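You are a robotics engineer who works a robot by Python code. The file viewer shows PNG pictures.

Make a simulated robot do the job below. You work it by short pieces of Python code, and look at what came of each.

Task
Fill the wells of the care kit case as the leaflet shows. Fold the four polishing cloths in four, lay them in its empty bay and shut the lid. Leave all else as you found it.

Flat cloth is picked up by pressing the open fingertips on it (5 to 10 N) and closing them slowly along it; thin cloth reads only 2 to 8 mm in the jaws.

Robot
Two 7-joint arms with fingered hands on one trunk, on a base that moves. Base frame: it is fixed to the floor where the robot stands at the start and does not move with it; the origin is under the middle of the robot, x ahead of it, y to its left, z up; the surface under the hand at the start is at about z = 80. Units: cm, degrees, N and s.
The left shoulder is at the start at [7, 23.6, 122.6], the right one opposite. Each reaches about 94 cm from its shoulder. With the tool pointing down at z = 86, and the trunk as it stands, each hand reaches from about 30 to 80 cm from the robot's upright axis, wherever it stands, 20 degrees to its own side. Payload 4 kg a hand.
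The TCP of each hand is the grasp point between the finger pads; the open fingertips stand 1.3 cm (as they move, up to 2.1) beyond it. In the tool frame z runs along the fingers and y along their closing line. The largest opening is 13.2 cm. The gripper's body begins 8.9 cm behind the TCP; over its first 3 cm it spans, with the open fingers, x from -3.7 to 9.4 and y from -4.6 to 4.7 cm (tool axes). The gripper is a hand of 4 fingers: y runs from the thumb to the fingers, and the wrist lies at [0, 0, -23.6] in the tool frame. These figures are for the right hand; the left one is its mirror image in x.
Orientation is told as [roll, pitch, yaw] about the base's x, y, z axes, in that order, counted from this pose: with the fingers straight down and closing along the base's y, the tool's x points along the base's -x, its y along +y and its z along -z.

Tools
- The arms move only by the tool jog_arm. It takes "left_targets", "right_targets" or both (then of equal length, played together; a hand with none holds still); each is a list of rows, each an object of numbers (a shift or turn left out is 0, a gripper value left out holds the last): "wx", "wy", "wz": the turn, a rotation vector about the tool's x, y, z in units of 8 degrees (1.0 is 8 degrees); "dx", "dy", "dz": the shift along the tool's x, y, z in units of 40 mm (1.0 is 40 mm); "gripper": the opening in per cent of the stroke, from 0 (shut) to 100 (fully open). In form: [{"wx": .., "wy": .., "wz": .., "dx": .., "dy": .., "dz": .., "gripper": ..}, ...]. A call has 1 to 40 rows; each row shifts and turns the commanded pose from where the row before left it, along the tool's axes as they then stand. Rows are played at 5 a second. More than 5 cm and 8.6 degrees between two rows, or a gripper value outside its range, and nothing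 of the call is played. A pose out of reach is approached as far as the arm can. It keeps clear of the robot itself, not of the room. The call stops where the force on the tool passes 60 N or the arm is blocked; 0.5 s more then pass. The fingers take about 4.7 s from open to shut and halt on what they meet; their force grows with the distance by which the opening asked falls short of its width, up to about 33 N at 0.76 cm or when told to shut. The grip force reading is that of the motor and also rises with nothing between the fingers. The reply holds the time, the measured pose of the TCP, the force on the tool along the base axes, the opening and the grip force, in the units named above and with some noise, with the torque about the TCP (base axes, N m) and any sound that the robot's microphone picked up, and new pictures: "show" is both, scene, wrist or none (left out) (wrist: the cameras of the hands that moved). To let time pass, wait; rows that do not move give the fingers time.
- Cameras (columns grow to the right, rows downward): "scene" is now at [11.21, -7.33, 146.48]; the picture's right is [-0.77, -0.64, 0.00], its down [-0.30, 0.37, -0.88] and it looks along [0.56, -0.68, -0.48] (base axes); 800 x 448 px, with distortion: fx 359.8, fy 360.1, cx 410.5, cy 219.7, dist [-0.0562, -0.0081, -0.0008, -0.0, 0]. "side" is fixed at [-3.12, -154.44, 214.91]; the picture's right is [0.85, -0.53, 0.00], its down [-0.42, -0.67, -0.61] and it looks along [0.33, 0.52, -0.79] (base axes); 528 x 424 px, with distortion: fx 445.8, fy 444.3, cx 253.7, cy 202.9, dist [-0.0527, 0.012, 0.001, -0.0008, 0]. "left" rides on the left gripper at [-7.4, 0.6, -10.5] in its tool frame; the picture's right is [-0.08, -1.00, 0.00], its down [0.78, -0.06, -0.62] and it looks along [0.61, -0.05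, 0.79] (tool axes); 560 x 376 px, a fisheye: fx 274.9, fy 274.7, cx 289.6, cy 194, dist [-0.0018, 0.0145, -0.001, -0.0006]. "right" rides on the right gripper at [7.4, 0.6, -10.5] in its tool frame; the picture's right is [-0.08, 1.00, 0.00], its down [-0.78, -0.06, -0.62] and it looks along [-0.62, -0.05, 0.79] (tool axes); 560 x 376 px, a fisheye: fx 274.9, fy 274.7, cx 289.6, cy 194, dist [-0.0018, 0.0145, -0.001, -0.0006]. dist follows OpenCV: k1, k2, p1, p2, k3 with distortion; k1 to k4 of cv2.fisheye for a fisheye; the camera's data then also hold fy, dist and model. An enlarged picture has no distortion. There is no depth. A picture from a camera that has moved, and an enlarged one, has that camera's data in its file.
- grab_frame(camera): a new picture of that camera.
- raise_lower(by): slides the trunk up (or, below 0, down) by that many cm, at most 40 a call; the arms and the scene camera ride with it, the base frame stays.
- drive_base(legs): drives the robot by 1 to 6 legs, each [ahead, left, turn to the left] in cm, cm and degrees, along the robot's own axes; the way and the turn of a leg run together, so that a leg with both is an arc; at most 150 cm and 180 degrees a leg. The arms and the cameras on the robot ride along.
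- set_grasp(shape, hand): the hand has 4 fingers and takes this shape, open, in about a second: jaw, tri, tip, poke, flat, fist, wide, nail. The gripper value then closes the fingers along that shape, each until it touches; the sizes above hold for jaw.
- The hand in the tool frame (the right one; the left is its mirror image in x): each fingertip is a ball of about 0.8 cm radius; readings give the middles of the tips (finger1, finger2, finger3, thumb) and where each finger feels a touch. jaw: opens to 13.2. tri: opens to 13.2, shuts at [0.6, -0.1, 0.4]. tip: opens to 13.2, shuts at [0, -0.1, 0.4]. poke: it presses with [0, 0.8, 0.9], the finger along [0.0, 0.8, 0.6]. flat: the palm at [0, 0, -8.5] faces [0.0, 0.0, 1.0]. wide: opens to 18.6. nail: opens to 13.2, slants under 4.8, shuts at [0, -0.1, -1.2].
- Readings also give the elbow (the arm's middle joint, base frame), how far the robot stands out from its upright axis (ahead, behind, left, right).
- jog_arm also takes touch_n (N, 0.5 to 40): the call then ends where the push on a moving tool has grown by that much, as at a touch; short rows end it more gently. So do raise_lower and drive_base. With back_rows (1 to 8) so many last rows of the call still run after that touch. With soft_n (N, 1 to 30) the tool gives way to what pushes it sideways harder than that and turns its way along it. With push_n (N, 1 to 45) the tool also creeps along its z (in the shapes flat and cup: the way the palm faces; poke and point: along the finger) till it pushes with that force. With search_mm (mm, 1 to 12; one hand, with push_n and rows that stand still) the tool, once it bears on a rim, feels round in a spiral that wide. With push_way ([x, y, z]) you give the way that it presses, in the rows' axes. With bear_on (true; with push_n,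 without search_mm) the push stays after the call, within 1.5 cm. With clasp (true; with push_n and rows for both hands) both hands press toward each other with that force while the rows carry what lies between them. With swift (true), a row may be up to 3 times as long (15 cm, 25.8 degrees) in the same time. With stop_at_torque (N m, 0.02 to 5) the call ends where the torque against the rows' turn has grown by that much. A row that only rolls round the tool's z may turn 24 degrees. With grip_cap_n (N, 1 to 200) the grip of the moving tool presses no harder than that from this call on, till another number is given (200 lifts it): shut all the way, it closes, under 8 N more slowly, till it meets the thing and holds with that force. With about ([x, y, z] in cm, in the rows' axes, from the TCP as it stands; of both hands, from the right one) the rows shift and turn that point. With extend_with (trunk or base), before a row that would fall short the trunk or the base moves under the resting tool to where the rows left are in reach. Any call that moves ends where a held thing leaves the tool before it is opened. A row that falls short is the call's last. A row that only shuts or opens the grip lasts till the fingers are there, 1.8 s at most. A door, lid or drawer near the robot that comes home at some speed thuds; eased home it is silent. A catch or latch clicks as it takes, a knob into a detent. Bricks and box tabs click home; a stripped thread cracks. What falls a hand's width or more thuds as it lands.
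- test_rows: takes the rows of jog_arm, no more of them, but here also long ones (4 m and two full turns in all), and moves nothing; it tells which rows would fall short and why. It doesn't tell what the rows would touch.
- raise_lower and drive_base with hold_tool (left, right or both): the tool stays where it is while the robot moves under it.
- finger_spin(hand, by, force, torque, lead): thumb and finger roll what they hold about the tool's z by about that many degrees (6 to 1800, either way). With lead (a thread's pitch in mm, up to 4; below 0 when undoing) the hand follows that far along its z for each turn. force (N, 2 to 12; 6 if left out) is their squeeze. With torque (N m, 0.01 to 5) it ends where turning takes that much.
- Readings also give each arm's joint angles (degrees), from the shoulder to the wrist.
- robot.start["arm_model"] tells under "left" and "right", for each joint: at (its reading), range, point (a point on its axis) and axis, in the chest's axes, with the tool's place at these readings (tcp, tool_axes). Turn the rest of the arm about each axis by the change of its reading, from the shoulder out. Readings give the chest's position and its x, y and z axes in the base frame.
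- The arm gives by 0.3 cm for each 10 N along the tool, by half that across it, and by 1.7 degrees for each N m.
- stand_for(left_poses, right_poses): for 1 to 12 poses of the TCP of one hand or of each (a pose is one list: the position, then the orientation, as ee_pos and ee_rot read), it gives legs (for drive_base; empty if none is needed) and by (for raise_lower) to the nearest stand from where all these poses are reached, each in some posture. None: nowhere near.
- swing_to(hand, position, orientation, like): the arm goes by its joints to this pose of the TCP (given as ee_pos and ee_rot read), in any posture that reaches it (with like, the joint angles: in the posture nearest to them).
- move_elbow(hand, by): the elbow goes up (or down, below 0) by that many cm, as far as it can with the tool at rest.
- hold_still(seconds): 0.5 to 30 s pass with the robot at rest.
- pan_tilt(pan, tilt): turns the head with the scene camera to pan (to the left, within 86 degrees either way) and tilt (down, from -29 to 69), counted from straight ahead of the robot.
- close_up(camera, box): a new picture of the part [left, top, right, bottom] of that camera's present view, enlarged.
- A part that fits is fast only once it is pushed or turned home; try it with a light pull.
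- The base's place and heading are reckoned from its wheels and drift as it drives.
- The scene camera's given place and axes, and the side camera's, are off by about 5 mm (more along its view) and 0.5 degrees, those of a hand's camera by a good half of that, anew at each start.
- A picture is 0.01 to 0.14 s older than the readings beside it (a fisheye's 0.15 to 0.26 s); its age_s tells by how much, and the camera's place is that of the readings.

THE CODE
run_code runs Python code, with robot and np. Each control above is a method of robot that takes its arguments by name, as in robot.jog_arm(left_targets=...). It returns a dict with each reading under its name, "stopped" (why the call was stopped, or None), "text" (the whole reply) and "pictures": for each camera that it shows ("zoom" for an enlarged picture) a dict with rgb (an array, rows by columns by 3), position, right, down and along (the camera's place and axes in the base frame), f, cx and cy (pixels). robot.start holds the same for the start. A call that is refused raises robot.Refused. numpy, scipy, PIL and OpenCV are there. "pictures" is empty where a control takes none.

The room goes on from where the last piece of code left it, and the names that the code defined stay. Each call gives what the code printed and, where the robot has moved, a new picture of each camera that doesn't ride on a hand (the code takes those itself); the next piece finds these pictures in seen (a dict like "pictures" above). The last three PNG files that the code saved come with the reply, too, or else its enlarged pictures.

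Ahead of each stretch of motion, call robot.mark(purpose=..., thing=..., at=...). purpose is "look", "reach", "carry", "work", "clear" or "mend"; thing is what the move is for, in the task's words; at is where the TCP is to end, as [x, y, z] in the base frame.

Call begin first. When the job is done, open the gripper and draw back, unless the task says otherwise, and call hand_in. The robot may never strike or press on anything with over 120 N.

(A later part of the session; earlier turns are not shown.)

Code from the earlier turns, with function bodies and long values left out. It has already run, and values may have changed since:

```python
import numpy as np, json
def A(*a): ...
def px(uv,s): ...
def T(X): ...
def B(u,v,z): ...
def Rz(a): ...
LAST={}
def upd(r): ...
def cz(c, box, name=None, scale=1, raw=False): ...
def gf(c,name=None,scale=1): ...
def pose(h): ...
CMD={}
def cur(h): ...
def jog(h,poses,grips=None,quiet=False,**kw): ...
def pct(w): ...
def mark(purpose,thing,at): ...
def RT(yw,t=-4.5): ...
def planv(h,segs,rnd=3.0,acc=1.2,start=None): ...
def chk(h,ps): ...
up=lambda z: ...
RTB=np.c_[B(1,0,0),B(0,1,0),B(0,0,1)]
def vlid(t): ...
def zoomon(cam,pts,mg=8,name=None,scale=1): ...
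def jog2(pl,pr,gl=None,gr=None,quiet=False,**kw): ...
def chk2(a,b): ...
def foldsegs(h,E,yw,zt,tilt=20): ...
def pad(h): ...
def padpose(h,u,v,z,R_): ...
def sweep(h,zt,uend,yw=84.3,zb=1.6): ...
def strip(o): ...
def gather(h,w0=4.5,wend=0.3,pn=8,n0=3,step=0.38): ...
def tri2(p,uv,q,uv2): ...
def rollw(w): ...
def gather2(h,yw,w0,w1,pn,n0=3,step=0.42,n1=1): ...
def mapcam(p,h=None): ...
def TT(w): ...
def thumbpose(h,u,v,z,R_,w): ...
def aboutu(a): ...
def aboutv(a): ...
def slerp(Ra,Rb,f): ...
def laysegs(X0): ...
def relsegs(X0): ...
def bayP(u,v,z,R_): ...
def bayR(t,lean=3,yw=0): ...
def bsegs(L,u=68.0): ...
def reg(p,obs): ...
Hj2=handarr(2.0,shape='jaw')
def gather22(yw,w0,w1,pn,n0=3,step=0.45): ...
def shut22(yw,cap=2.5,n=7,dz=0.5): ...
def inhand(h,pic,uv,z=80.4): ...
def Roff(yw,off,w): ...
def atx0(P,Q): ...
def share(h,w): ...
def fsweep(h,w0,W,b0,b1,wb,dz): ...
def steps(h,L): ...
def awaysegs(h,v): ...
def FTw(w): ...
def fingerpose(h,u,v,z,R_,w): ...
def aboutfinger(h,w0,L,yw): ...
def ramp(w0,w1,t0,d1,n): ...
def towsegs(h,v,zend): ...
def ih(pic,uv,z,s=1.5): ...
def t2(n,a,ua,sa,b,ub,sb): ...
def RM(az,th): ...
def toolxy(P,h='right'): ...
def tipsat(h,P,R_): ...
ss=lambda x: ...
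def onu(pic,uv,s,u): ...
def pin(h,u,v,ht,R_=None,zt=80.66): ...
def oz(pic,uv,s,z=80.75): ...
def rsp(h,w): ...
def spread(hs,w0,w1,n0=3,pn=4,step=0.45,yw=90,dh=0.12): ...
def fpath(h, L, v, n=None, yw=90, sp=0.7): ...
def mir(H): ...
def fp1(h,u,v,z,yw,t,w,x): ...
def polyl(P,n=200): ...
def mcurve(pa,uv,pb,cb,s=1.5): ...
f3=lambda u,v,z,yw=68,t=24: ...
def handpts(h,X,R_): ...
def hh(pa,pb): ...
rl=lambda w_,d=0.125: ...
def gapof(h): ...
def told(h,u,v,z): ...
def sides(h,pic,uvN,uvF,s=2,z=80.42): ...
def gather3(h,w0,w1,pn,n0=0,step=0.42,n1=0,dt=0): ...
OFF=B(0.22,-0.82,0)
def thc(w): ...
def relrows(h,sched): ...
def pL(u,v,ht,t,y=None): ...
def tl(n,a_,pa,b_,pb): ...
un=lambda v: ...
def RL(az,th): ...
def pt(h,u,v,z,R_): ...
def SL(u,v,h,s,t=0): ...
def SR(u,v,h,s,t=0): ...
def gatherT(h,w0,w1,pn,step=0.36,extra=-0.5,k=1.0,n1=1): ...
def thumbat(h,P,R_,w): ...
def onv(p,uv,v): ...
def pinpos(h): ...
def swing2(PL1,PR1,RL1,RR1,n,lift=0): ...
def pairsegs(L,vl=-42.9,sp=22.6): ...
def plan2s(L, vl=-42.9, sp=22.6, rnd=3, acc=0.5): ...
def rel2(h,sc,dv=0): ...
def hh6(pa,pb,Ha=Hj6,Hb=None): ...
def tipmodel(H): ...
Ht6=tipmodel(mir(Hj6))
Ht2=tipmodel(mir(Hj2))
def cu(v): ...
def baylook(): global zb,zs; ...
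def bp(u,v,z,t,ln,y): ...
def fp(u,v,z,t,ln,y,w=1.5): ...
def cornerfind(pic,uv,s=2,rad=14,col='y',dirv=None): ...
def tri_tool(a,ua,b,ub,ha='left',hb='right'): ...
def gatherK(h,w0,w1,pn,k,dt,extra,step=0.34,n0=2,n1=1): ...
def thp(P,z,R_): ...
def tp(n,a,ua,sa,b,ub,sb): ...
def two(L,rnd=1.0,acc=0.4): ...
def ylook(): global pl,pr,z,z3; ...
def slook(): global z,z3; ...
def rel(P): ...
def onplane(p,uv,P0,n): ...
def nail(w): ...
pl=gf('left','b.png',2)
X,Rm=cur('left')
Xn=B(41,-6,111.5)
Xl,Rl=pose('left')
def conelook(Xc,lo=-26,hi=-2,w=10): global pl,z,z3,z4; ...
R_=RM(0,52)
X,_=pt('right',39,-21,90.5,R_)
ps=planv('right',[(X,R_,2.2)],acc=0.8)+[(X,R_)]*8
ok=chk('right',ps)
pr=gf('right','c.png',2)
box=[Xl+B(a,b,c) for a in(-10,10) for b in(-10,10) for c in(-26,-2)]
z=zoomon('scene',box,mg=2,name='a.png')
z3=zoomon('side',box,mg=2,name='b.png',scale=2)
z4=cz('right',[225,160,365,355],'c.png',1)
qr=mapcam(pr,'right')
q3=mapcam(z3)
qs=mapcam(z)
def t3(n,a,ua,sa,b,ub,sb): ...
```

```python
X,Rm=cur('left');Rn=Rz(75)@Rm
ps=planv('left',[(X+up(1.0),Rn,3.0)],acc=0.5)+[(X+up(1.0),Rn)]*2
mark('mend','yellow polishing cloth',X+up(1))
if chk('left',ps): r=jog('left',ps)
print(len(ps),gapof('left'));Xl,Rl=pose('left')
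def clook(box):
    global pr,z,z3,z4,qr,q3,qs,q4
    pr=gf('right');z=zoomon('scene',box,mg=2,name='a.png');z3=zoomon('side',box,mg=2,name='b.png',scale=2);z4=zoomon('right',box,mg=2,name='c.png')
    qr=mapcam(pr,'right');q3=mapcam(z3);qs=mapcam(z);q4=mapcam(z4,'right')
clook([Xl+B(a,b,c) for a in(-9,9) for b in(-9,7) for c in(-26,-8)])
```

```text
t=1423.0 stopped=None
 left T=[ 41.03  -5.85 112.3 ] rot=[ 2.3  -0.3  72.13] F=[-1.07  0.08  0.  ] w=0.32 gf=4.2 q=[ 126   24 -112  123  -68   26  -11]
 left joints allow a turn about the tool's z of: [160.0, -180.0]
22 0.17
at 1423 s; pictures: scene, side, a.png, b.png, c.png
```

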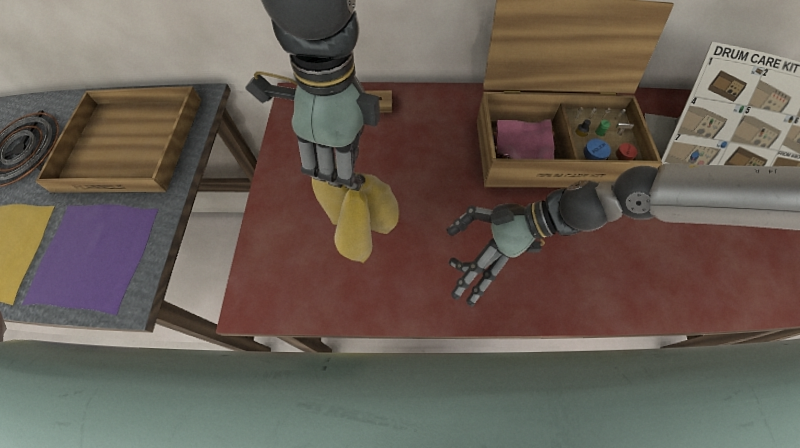

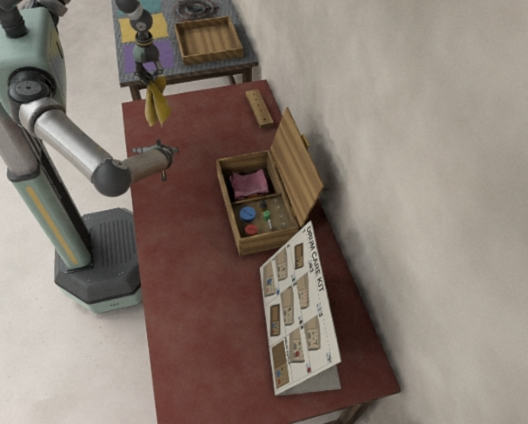

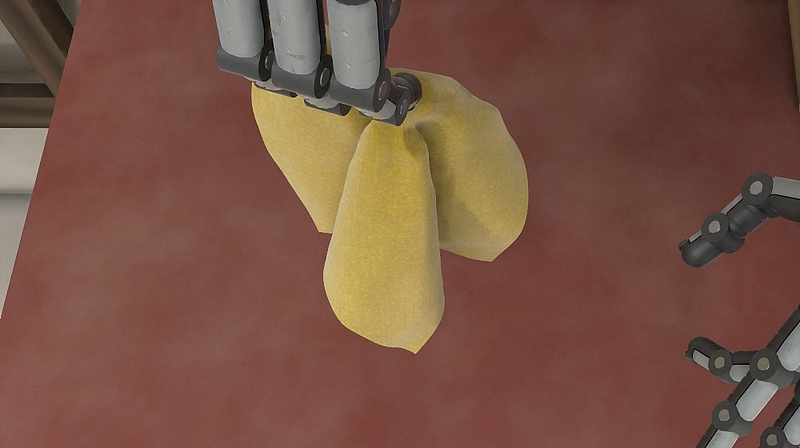

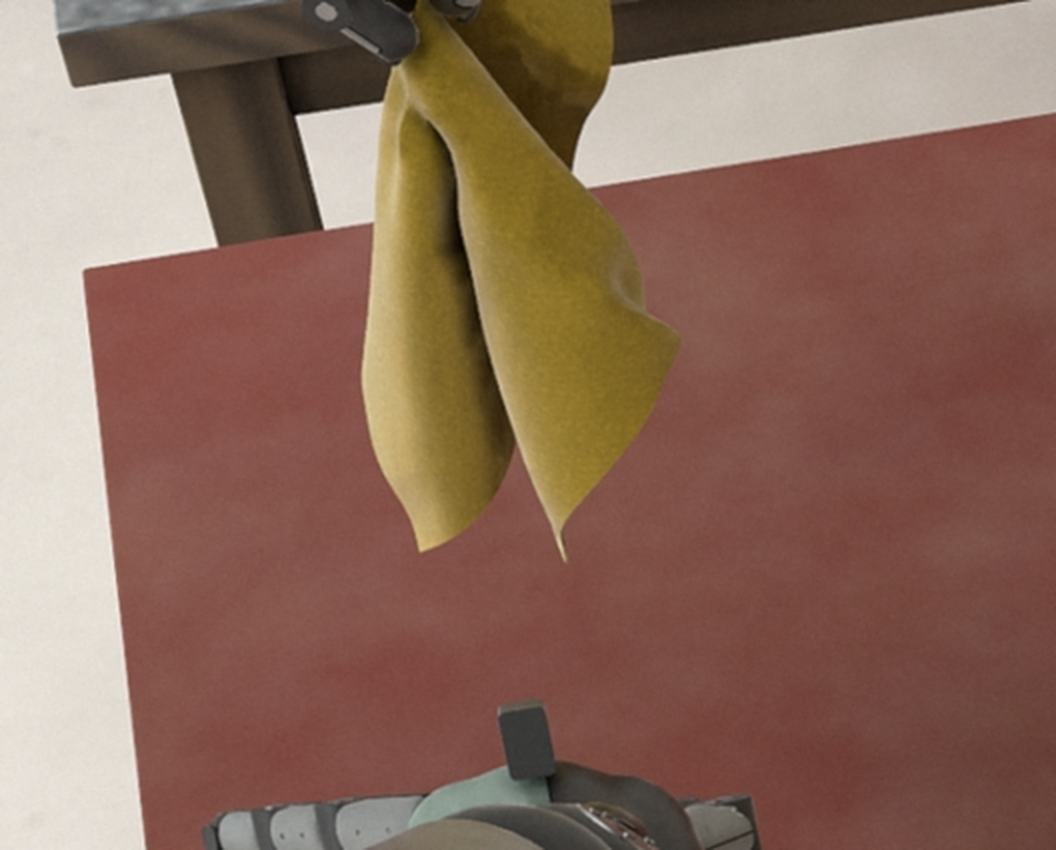

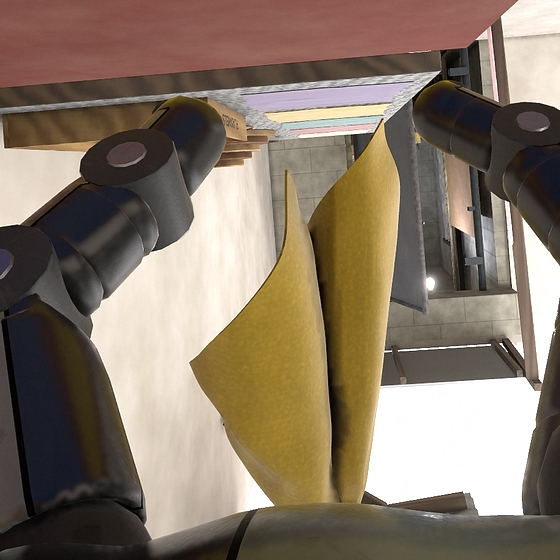

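```python
NR=t3('NR',q4,(287,171),1,q3,(568,562),2);t3('NR s',q4,(287,171),1,qs,(491,261),1);t3('NR s3',q3,(568,562),2,qs,(491,261),1)
t3('NL',q4,(383,121),1,q3,(420,552),2);t3('NL s',q4,(383,121),1,qs,(416,353),1)
t3('fold end',q4,(191,361),1,q3,(681,338),2)
# right edge of the corner: points along it in the scene picture, on the plane u=const from the hand camera
for uv in [(510,246),(521,228),(528,200)]:
    print(uv,[onu(qs,uv,u_) if False else T(onplane(qs,uv,B(u_,0,0),B(1,0,0))) for u_ in (41.5,42.5)])
for uv in [(465,256),(441,249)]: print(uv,T(onplane(qs,uv,B(41.2,0,0),B(1,0,0))))
for uv in [(287,200),(285,235),(275,265),(255,295),(300,215),(308,230)]: print(uv,[T(onplane(q4,uv,B(0,v_,0),B(0,1,0))) for v_ in (-8,-11)])
```

```text
NR [41.12 -8.77 91.6 ] 0.16
NR s [41.08 -9.16 91.6 ] 0.01
NR s3 [40.97 -9.15 91.98] 0.08
NL [36.2  -4.38 89.35] 0.25
NL s [36.23 -4.75 89.38] 0.07
fold end [ 46.33  -8.54 100.15] 0.2
(510, 246) [array([ 41.5 , -10.32,  92.71]), array([ 42.5 , -10.21,  90.7 ])]
(521, 228) [array([ 41.5 , -11.04,  94.99]), array([ 42.5 , -10.96,  93.06])]
(528, 200) [array([ 41.5 , -11.54,  98.28]), array([ 42.5 , -11.47,  96.46])]
(465, 256) [41.2  -7.65 92.01]
(441, 249) [41.2  -6.33 92.94]
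(287, 200) [array([41.3 , -8.  , 92.98]), array([ 40.98, -11.  ,  92.8 ])]
(285, 235) [array([41.52, -8.  , 94.63]), array([ 41.18, -11.  ,  94.27])]
(275, 265) [array([42.11, -8.  , 96.02]), array([ 41.7, -11. ,  95.5])]
(255, 295) [array([43.17, -8.  , 97.38]), array([ 42.65, -11.  ,  96.71])]
(300, 215) [array([40.74, -8.  , 93.74]), array([ 40.48, -11.  ,  93.48])]
(308, 230) [array([40.41, -8.  , 94.48]), array([ 40.2 , -11.  ,  94.13])]
at 1423 s; pictures: none, as the robot has not moved
```

```python
PG=A(41.1,-8.85,93.8)
for th in (85,80,70):
    R_=RM(0,th);zt=RTB.T@R_[:,2];X1=pt('right',*(PG-3.5*zt),R_)[0];X2=pt('right',*PG,R_)[0]
    ps=planv('right',[(X1,R_,2.0)],acc=0.7);ok=chk('right',ps+[(X2,R_)]);print(th,len(ps),ok,min(hh6(pose('left'),q,Hj2,Ht6)[0] for q in ps+[(X2,R_)]),min((X+Ht6[0]@Rr_.T)[:,2].min() for X,Rr_ in ps+[(X2,R_)]))
    if ok: break
RG=R_
mark('mend','yellow polishing cloth',X2)
if ok: r=jog('right',ps+[ps[-1]],[pct(4.0)]+[None]*len(ps),grip_cap_n=200)
z4=cz('right',[215,130,365,300],'c.png',1);q4=mapcam(z4,'right')
box=[B(*PG)+OFF+B(a,b,c) for a in(-7,7) for b in(-10,6) for c in(-5,6)]
z=zoomon('scene',box,mg=2,name='a.png');z3=zoomon('side',box,mg=2,name='b.png',scale=2);q3=mapcam(z3);qs=mapcam(z)
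```

```text
85 12 True 15.76 84.55449159904009
t=1425.9 stopped=None
 right T=[ 41.34 -14.15  93.76] rot=[  3.1  -84.8   86.73] F=[ 1.03  1.06 -0.5 ] w=4.03 gf=0.0 q=[  56   48 -111   98   14   37  -41]
 right joints allow a turn about the tool's z of: [250.0, -150.0]
at 1426 s; pictures: scene, side, c.png, a.png, b.png
```

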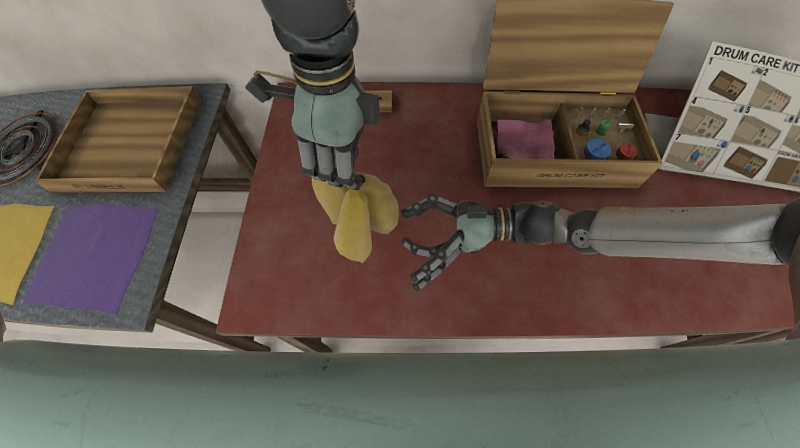

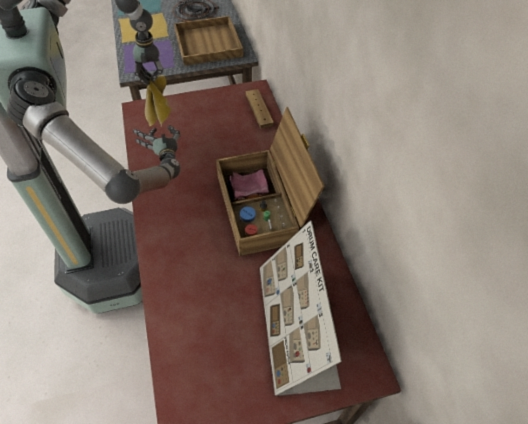

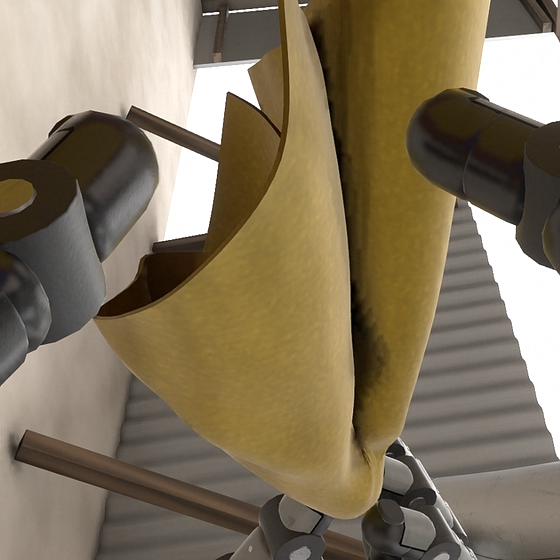

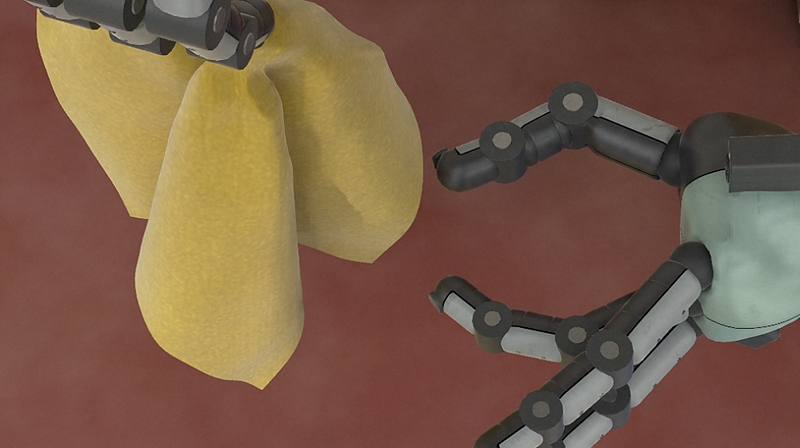

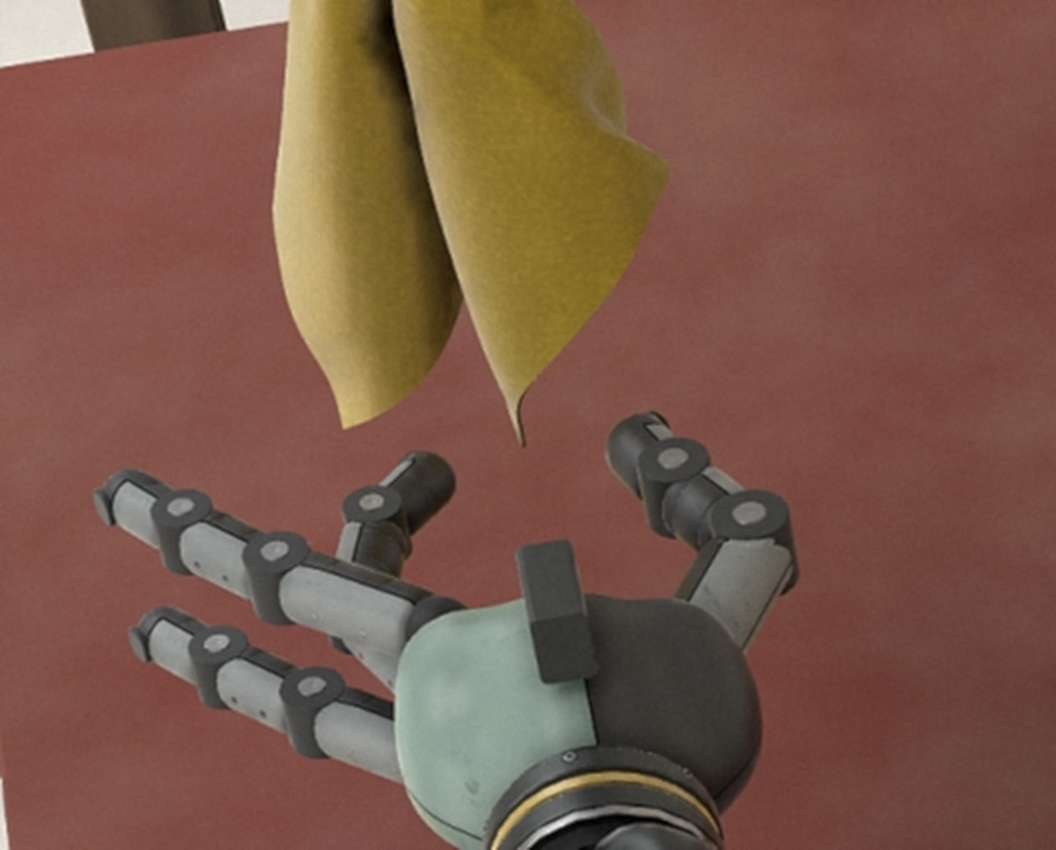

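```python
c_=t3('NR',qs,(374,263),1,q3,(523,446),2);th_=t3('thumb',qs,(457,172),1,q3,(634,450),2);f_=t3('finger',qs,(455,297),1,q3,(431,479),2)
mid=(th_+f_)/2;print('mid',mid,'expected',T(pinpos('right')))
tgt=c_+A(0.05,0.3,2.25);d=tgt-mid;print('move',d)
X,Rm=cur('right');X2=X+B(*d)
if np.linalg.norm(d-A(0,3.5,-0.3))<1.3:
    ps=planv('right',[(X2,Rm,1.0)],acc=0.6);n=len(ps)
    r=jog('right',ps+[ps[-1]]*3,[None]*(n-1)+[0]+[None]*3,grip_cap_n=8.5)
    r=upd(robot.jog_arm(right_targets=[dict(gripper=0)]))
    print(gapof('right'),LAST['right_fingertips'],LAST['right_finger_force'])
z=zoomon('scene',box,mg=2,name='a.png');z3=zoomon('side',box,mg=2,name='b.png',scale=2);z4=cz('right',[215,100,365,270],'c.png',1)
```

```text
NR [40.65 -9.31 92.06] 0.12
thumb [ 43.67 -12.8   94.46] 0.0
finger [ 38.02 -12.74  94.39] 0.28
mid [ 40.85 -12.77  94.42] expected [ 41.1  -12.34  94.11]
move [-0.15  3.76 -0.11]
t=1427.9 stopped=None
 right T=[ 41.18 -10.41  93.62] rot=[  3.3  -84.8   86.43] F=[ 1.28  0.93 -0.2 ] w=1.34 gf=0.0 q=[  55   44 -110   98   13   33  -41]
 right joints allow a turn about the tool's z of: [250.0, -150.0]
0.15 [[2.24, 10.25, -1.29], [-0.02, 0.58, 0.68], [-2.32, 10.23, -1.17], [-0.01, -1.16, 0.46]] 0.3
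at 1430 s; pictures: scene, side, a.png, b.png, c.png
```

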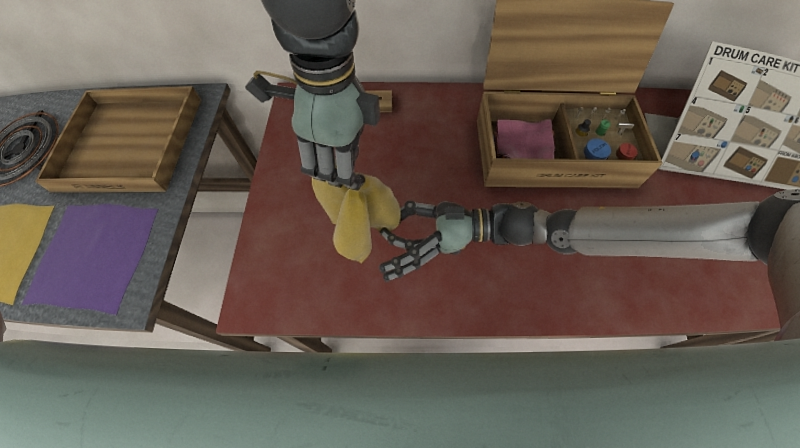

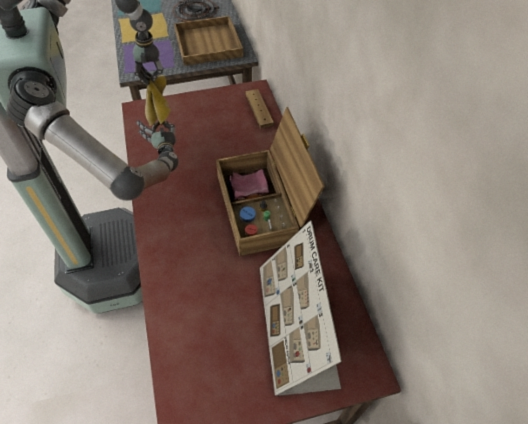

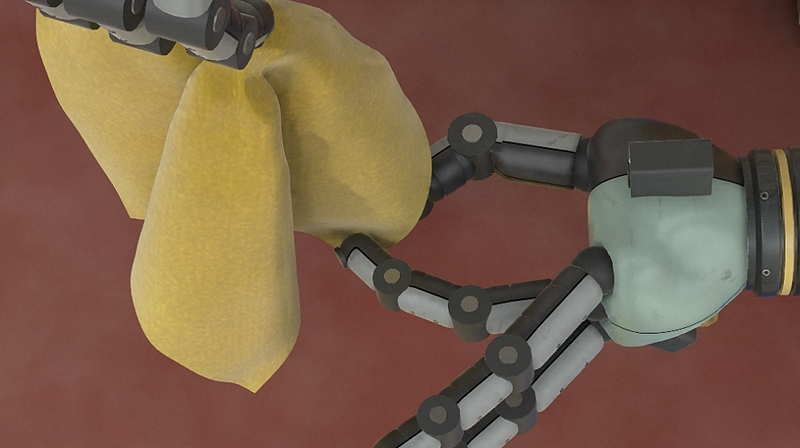

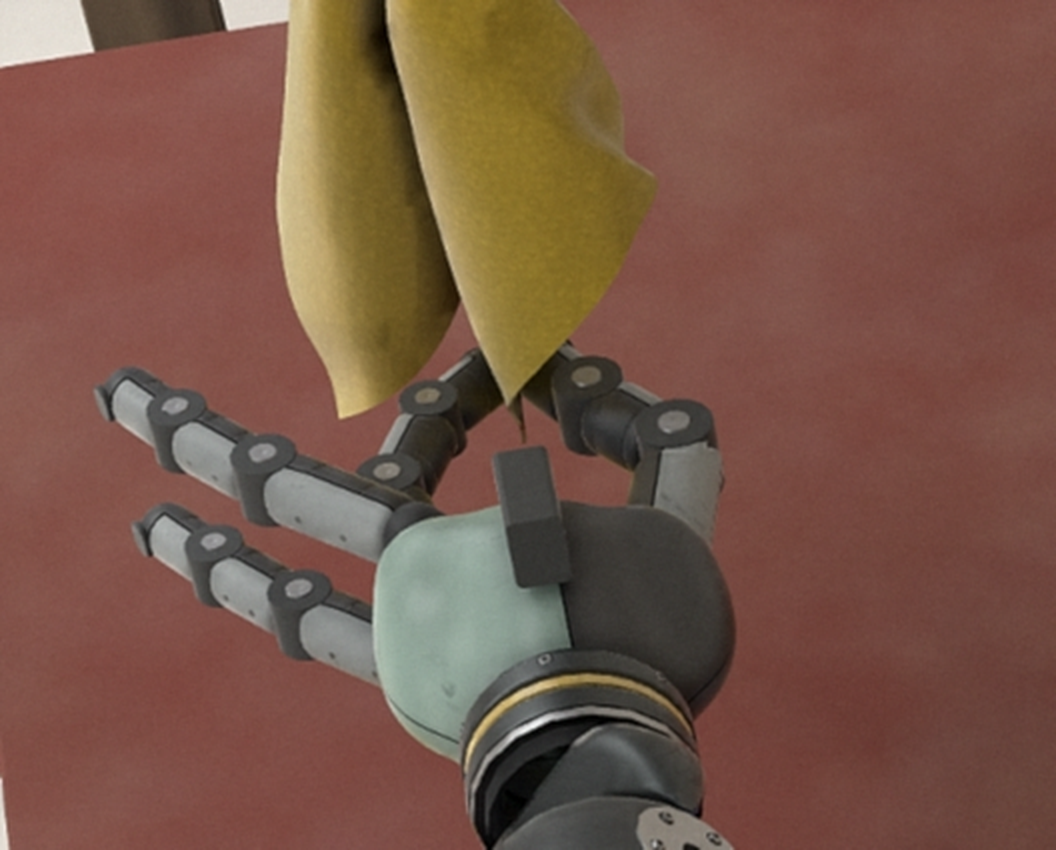

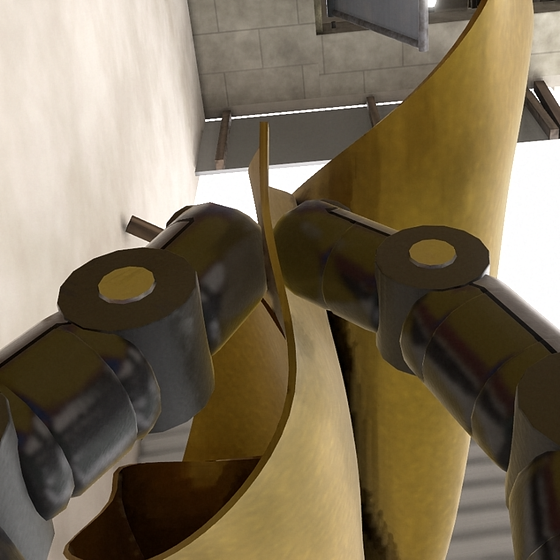

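```python
upd(robot.hold_still(seconds=0.5));print(gapof('right'),LAST['right_fingertips'],LAST['right_finger_force'],LAST['right_width'])
PLf=A(41,4.0,98.5);PRf=A(42,-11.5,110)
print(np.linalg.norm(pinpos('left')-pinpos('right')),np.linalg.norm(PLf-PRf))
a,b=swing2(B(*PLf),B(*PRf),RT(90,0),RM(0,8),24)
print(chk('left',a),chk('right',b),min(hh6(p,q,Hj2,Ht2) for p,q in zip(a,b)))
print([T(p[0]).round(0) for p in a[::4]]);print([T(p[0]).round(0) for p in b[::4]])
```

```text
0.11 [[2.34, 7.82, 0.28], [-0.06, 0.6, 0.58], [-2.36, 7.73, 0.41], [0.02, -1.1, 0.46]] 8.2 0.0
18.65608932010827 19.32614809008769
True True (8.81, 'wrist', 'wrist')
[array([ 41.,  -6., 112.]), array([ 41.,  -4., 112.]), array([ 41.,  -0., 110.]), array([ 41.,   3., 106.]), array([ 41.,   4., 102.]), array([41.,  3., 99.])]
[array([ 41., -11.,  94.]), array([ 41., -12.,  95.]), array([ 42., -14.,  97.]), array([ 42., -16., 102.]), array([ 42., -15., 106.]), array([ 42., -13., 109.])]
at 1433 s; pictures: scene, side
```

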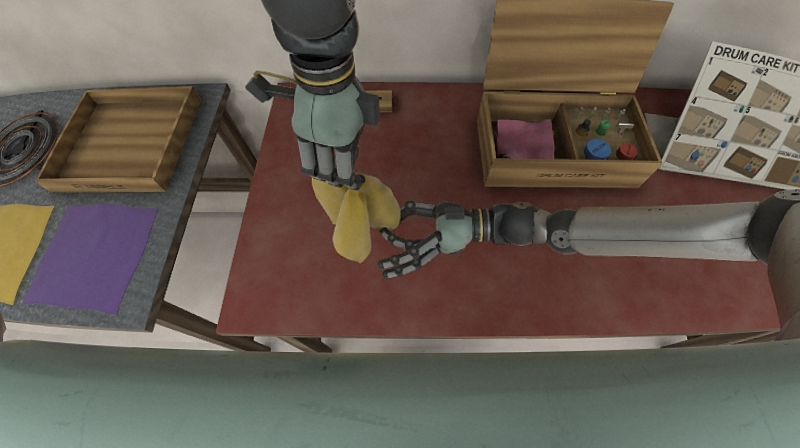

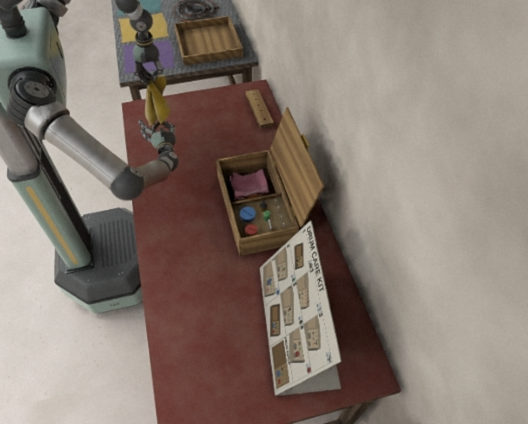

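```python
import inspect
s=gf('scene','s.png',1.5);sd=zoomon('side',[told('left',41,-8,82),told('left',41,-8,120),told('left',41,10,100),told('left',41,-25,100)],12,'sd.png',1.5)
l=gf('left','l.png',1.5)
print(T(pinpos('left')),T(pinpos('right')))
for i in (0,5,11,17,23): print(T(a[i][0]),T(b[i][0]))
```

```text
[ 40.49  -5.03 112.3 ] [40.95 -8.58 93.99]
[ 41.    -5.89 112.48] [ 41.13 -10.5   93.72]
[ 40.93  -2.82 111.59] [ 41.43 -12.62  95.05]
[ 40.95   2.31 107.23] [ 41.94 -15.52 100.4 ]
[ 41.25   3.77 101.28] [ 42.17 -14.68 107.24]
[41.49  3.04 98.7 ] [ 42.17 -12.88 110.19]
at 1437 s; pictures: s.png, sd.png, l.png
```

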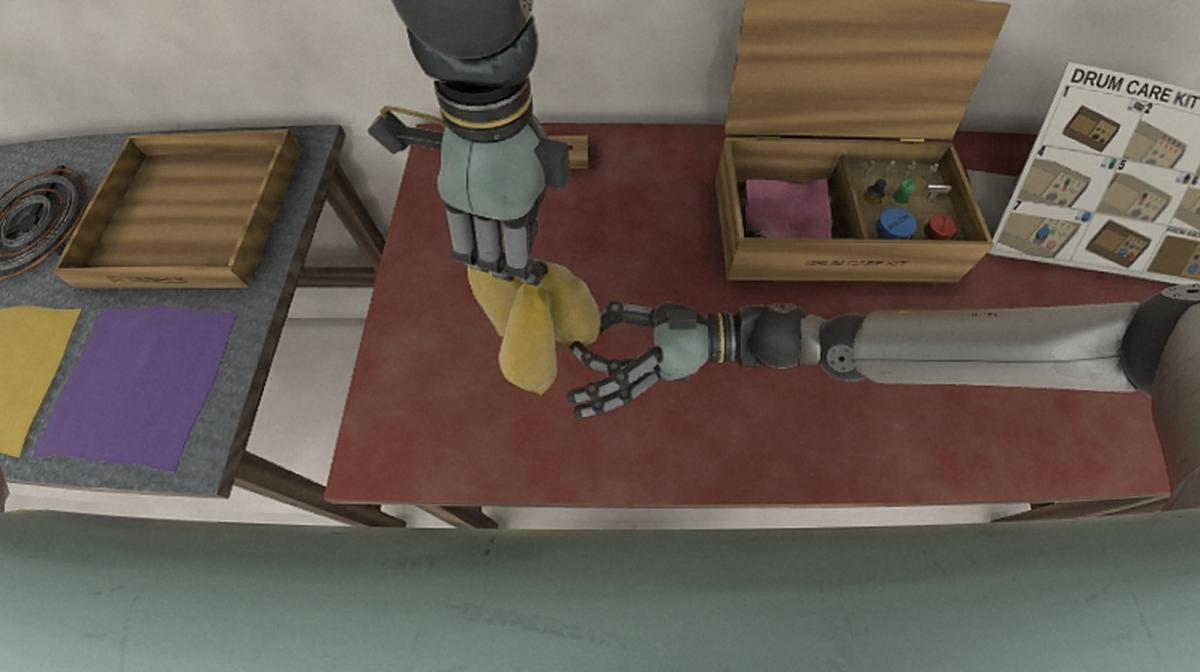

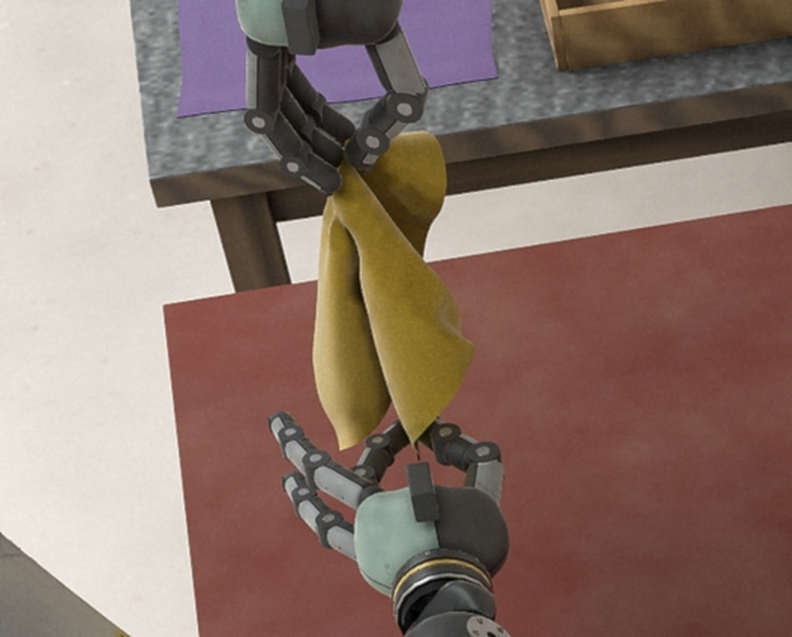

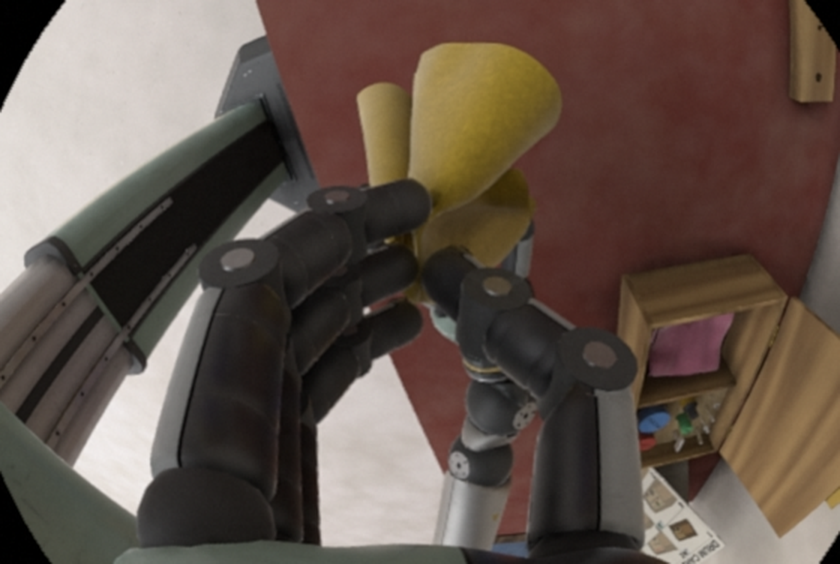

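```python
if chk('left',a) and chk('right',b):
    mark('mend','yellow polishing cloth',b[-1][0])
    r=jog2(a,b,[None]*24,[None]*24)
    print(gapof('left'),gapof('right'))
    s=zoomon('scene',[told('left',41,-25,115),told('left',41,15,115),told('left',41,15,82),told('left',41,-25,82)],12,'s.png',1.2);sd=zoomon('side',[told('left',41,-8,82),told('left',41,-8,120),told('left',41,10,100),told('left',41,-25,100)],12,'sd.png',1.5)
```

```text
t=1445.7 stopped=None
 left T=[41.33  3.18 98.52] rot=[ 0.2   0.3  90.03] F=[-0.51 -0.37  0.8 ] w=0.29 gf=4.5 q=[ 111   37 -124  126  -63    2   -6]
 right T=[ 42.22 -12.8  110.07] rot=[ 0.3  -8.   89.83] F=[-0.06  0.51 -1.  ] w=0.0 gf=8.4 q=[ 116   16 -106  115  -64   18   12]
 left joints allow a turn about the tool's z of: [170.0, -180.0]
 right joints allow a turn about the tool's z of: [160.0, -190.0]
0.17 0.11
at 1446 s; pictures: scene, side, s.png, sd.png
```

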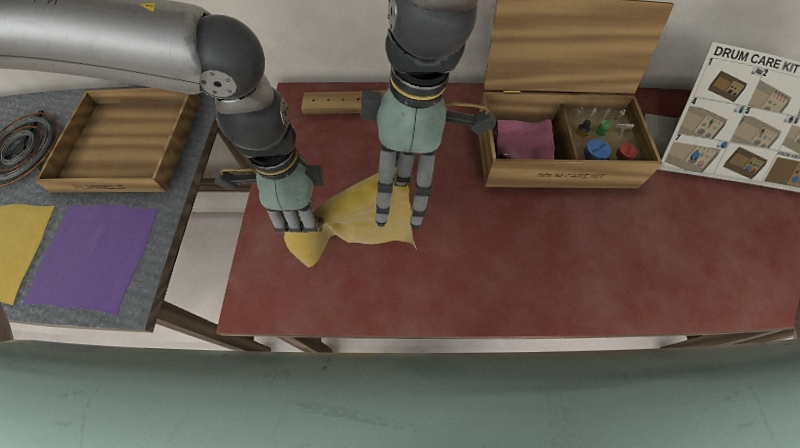

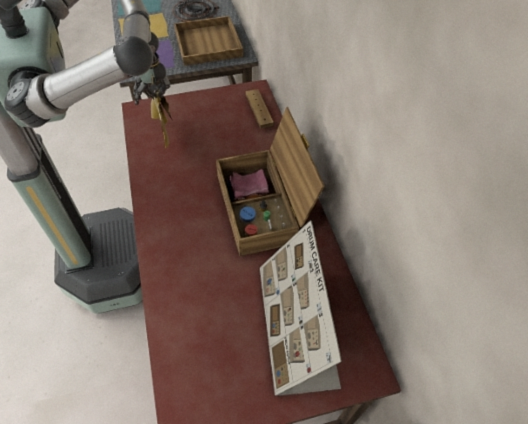

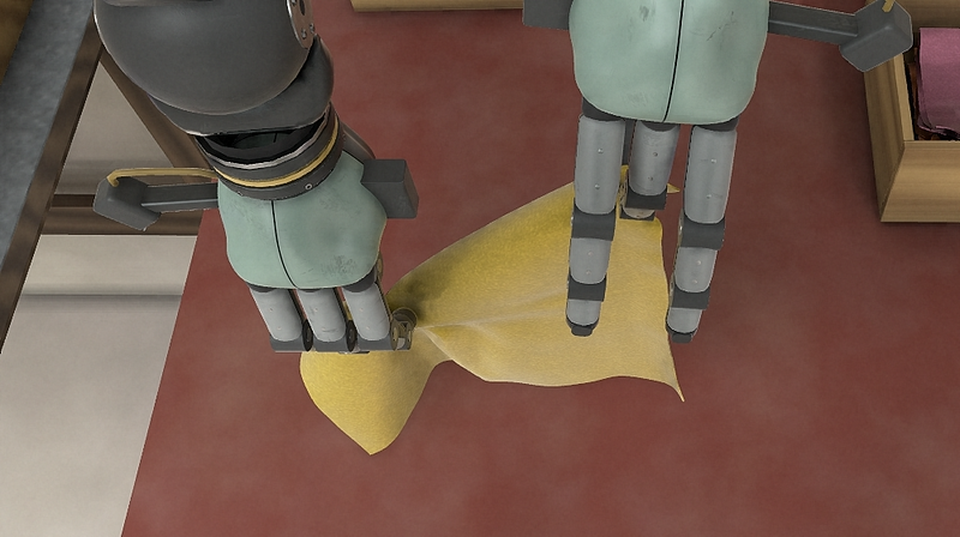

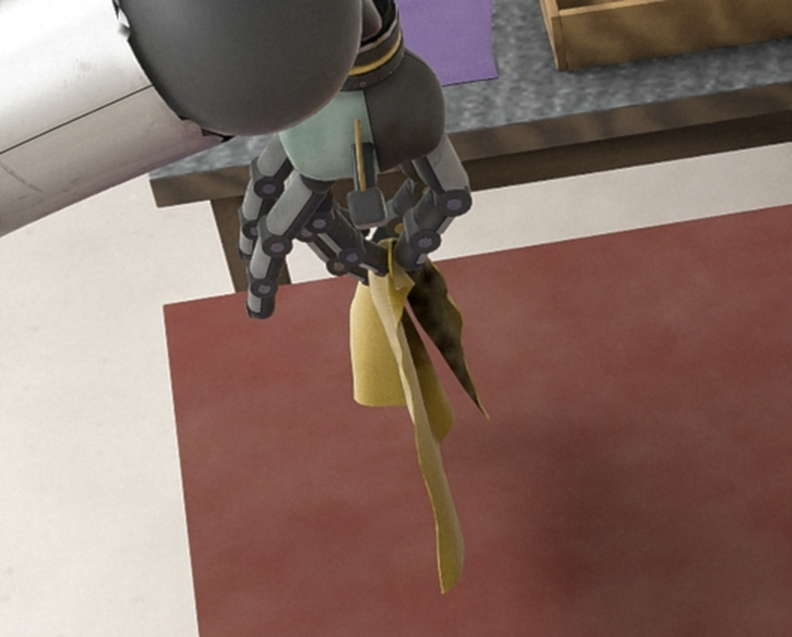

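```python
sl=[(told('left',41,4.2,102.0),RT(90,0),1.2),(told('left',41,10,102),RL(0,35),2.5),(told('left',41.5,10,97),RL(0,70),2.5)]
sr=[(told('right',42,-11.5,116.5),RM(0,8),1.2)]
a=planv('left',sl,3,0.8);b=planv('right',sr,3,0.5);n=len(a);b=b+[b[-1]]*(n-len(b));print(n)
for i in range(n): print(T(a[i][0]).round(1),T(b[i][0]).round(1),round(np.linalg.norm(a[i][0]-b[i][0]),1))
print(chk('left',a),chk('right',b))
```

```text
21
[41.5  3.1 99.2] [ 42.2 -12.9 110.5] 19.6
[ 41.5   3.1 100.4] [ 42.2 -12.9 111.2] 19.4
[ 41.5   3.3 101.3] [ 42.2 -12.9 112.3] 19.5
[ 41.5   3.5 101.9] [ 42.2 -12.8 113.3] 20.0
[ 41.5   4.1 102. ] [ 42.2 -12.8 114.4] 21.0
[ 41.5   4.8 102. ] [ 42.2 -12.8 115.4] 22.2
[ 41.5   5.6 102. ] [ 42.2 -12.8 116.2] 23.2
[ 41.5   6.3 102. ] [ 42.2 -12.8 116.5] 24.0
[ 41.5   7.  102. ] [ 42.2 -12.8 116.5] 24.6
[ 41.5   7.8 102. ] [ 42.2 -12.8 116.5] 25.2
[ 41.5   8.5 102. ] [ 42.2 -12.8 116.5] 25.8
[ 41.5   8.9 101.7] [ 42.2 -12.8 116.5] 26.3
[ 41.6   9.  101.2] [ 42.2 -12.8 116.5] 26.7
[ 41.6   9.  100.5] [ 42.2 -12.8 116.5] 27.1
[41.7  9.  99.9] [ 42.2 -12.8 116.5] 27.4
[41.8  9.  99.3] [ 42.2 -12.8 116.5] 27.8
[41.8  9.  98.6] [ 42.2 -12.8 116.5] 28.2
[41.9  9.  98. ] [ 42.2 -12.8 116.5] 28.6
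[41.9  9.  97.5] [ 42.2 -12.8 116.5] 29.0
[42.   9.  97.1] [ 42.2 -12.8 116.5] 29.2
[42.  9. 97.] [ 42.2 -12.8 116.5] 29.3
True True
at 1446 s; pictures: scene, side
```

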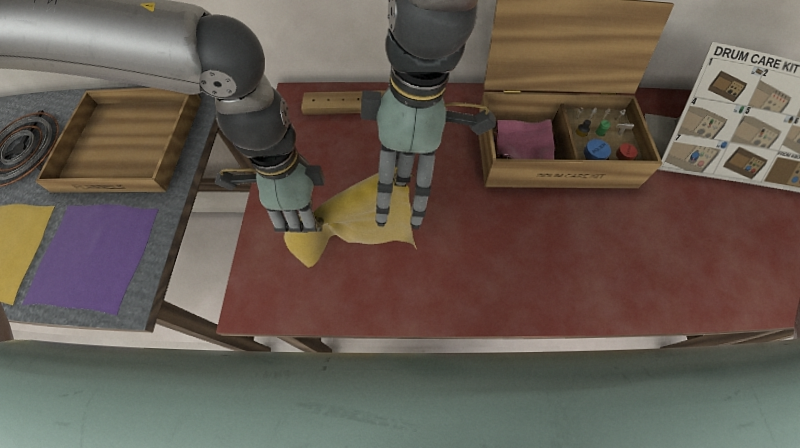

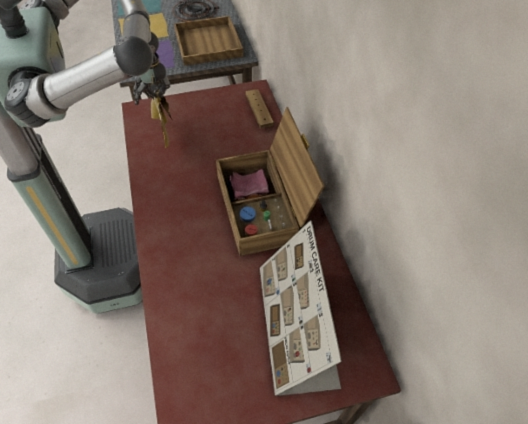

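```python
mark('mend','yellow polishing cloth',a[-1][0])
a2=[cur('left')]+a;b2=[cur('right')]+b
r=jog2(a2,b2,[pct(5)]*len(a2),[None]*len(a2))
upd(robot.set_grasp(shape='tip',hand='left'))
print(gapof('left'),gapof('right'))
s=zoomon('scene',[told('left',41,-25,118),told('left',41,15,115),told('left',41,15,82),told('left',41,-25,82)],12,'s.png',1.2);sd=zoomon('side',[told('left',41,-8,82),told('left',41,-8,120),told('left',41,10,100),told('left',41,-25,100)],12,'sd.png',1.5)
l=gf('left','l.png',2)
```

```text
t=1452.0 stopped=None
 left T=[41.87  9.15 96.81] rot=[-0.2  70.2  90.03] F=[-0.47  0.48  0.  ] w=4.93 gf=0.1 q=[  80   75 -122  100  -11   54  -51]
 right T=[ 42.2  -12.66 116.42] rot=[ 0.3  -8.   89.83] F=[ 0.26  0.19 -0.6 ] w=0.0 gf=8.8 q=[ 122   17 -101  114  -68   26   11]
 left joints allow a turn about the tool's z of: [130.0, -230.0]
 right joints allow a turn about the tool's z of: [160.0, -190.0]
12.86 0.11
at 1454 s; pictures: scene, side, s.png, sd.png, l.png
```

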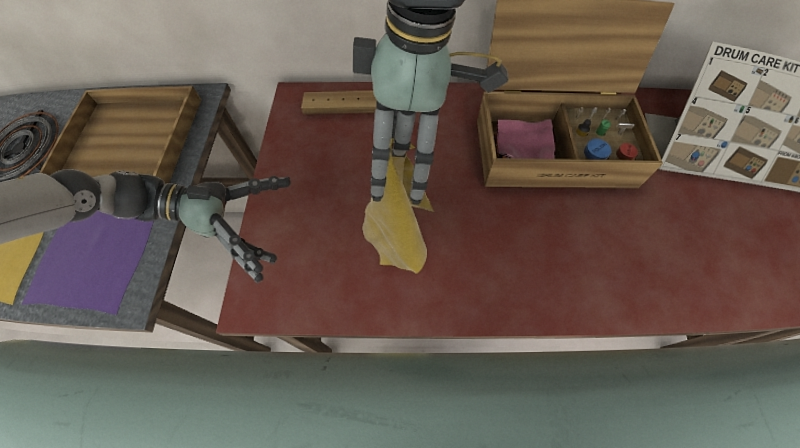

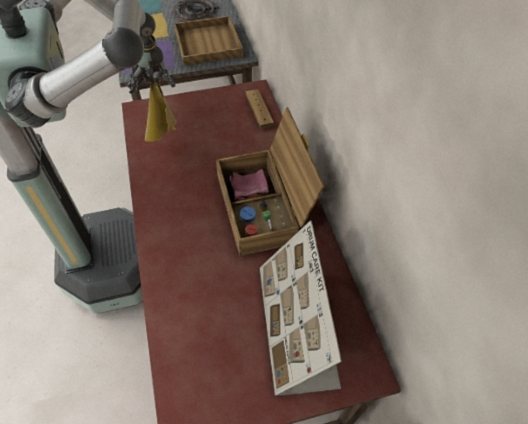

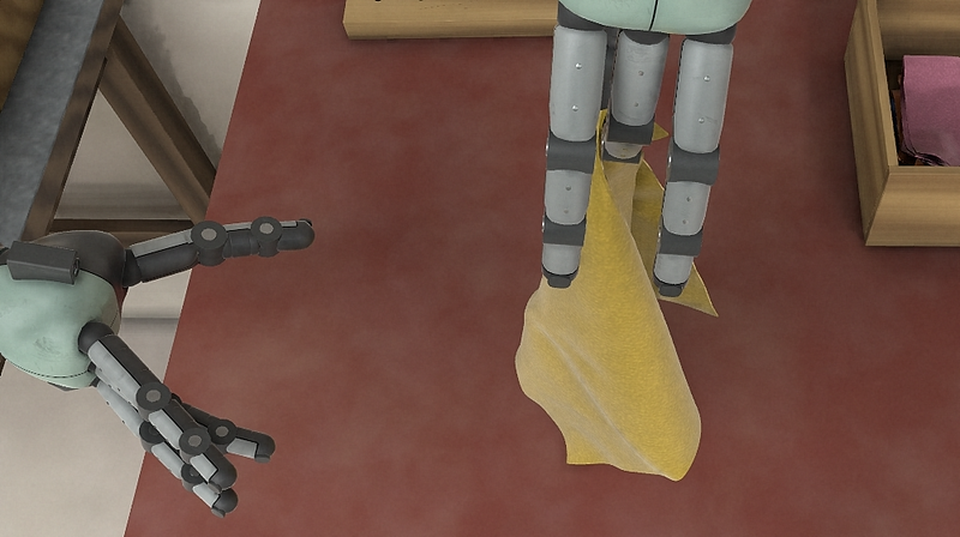

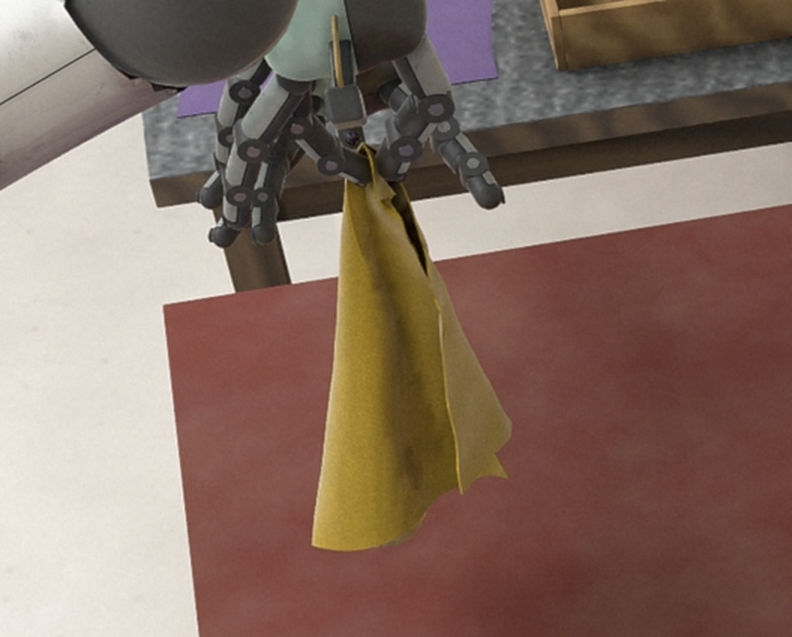

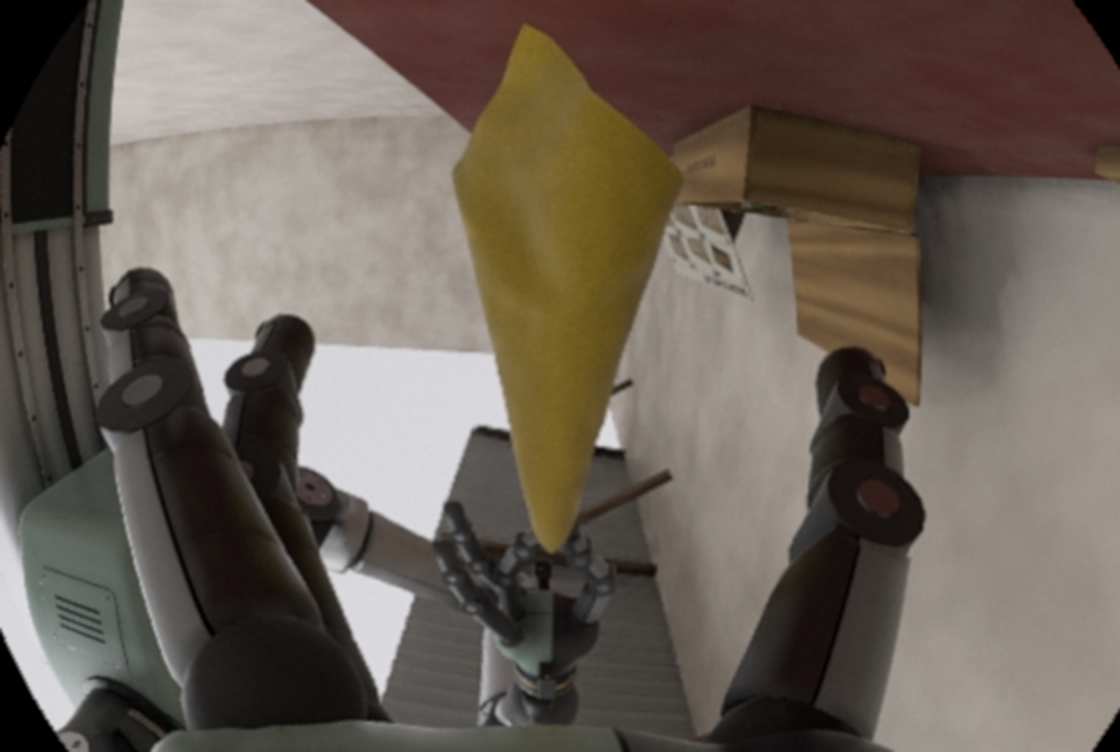

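```python
rr=gf('right','r.png',2)
sd=zoomon('side',[told('left',36,-12,86),told('left',54,-12,86),told('left',54,-12,117),told('left',36,-12,117)],6,'sd.png',1.5)
s=zoomon('scene',[told('left',36,-20,88),told('left',56,-20,88),told('left',56,-2,92),told('left',36,-2,88),told('left',42,-12,117)],6,'s.png',1.5)
```

```text
at 1454 s; pictures: r.png, sd.png, s.png
```

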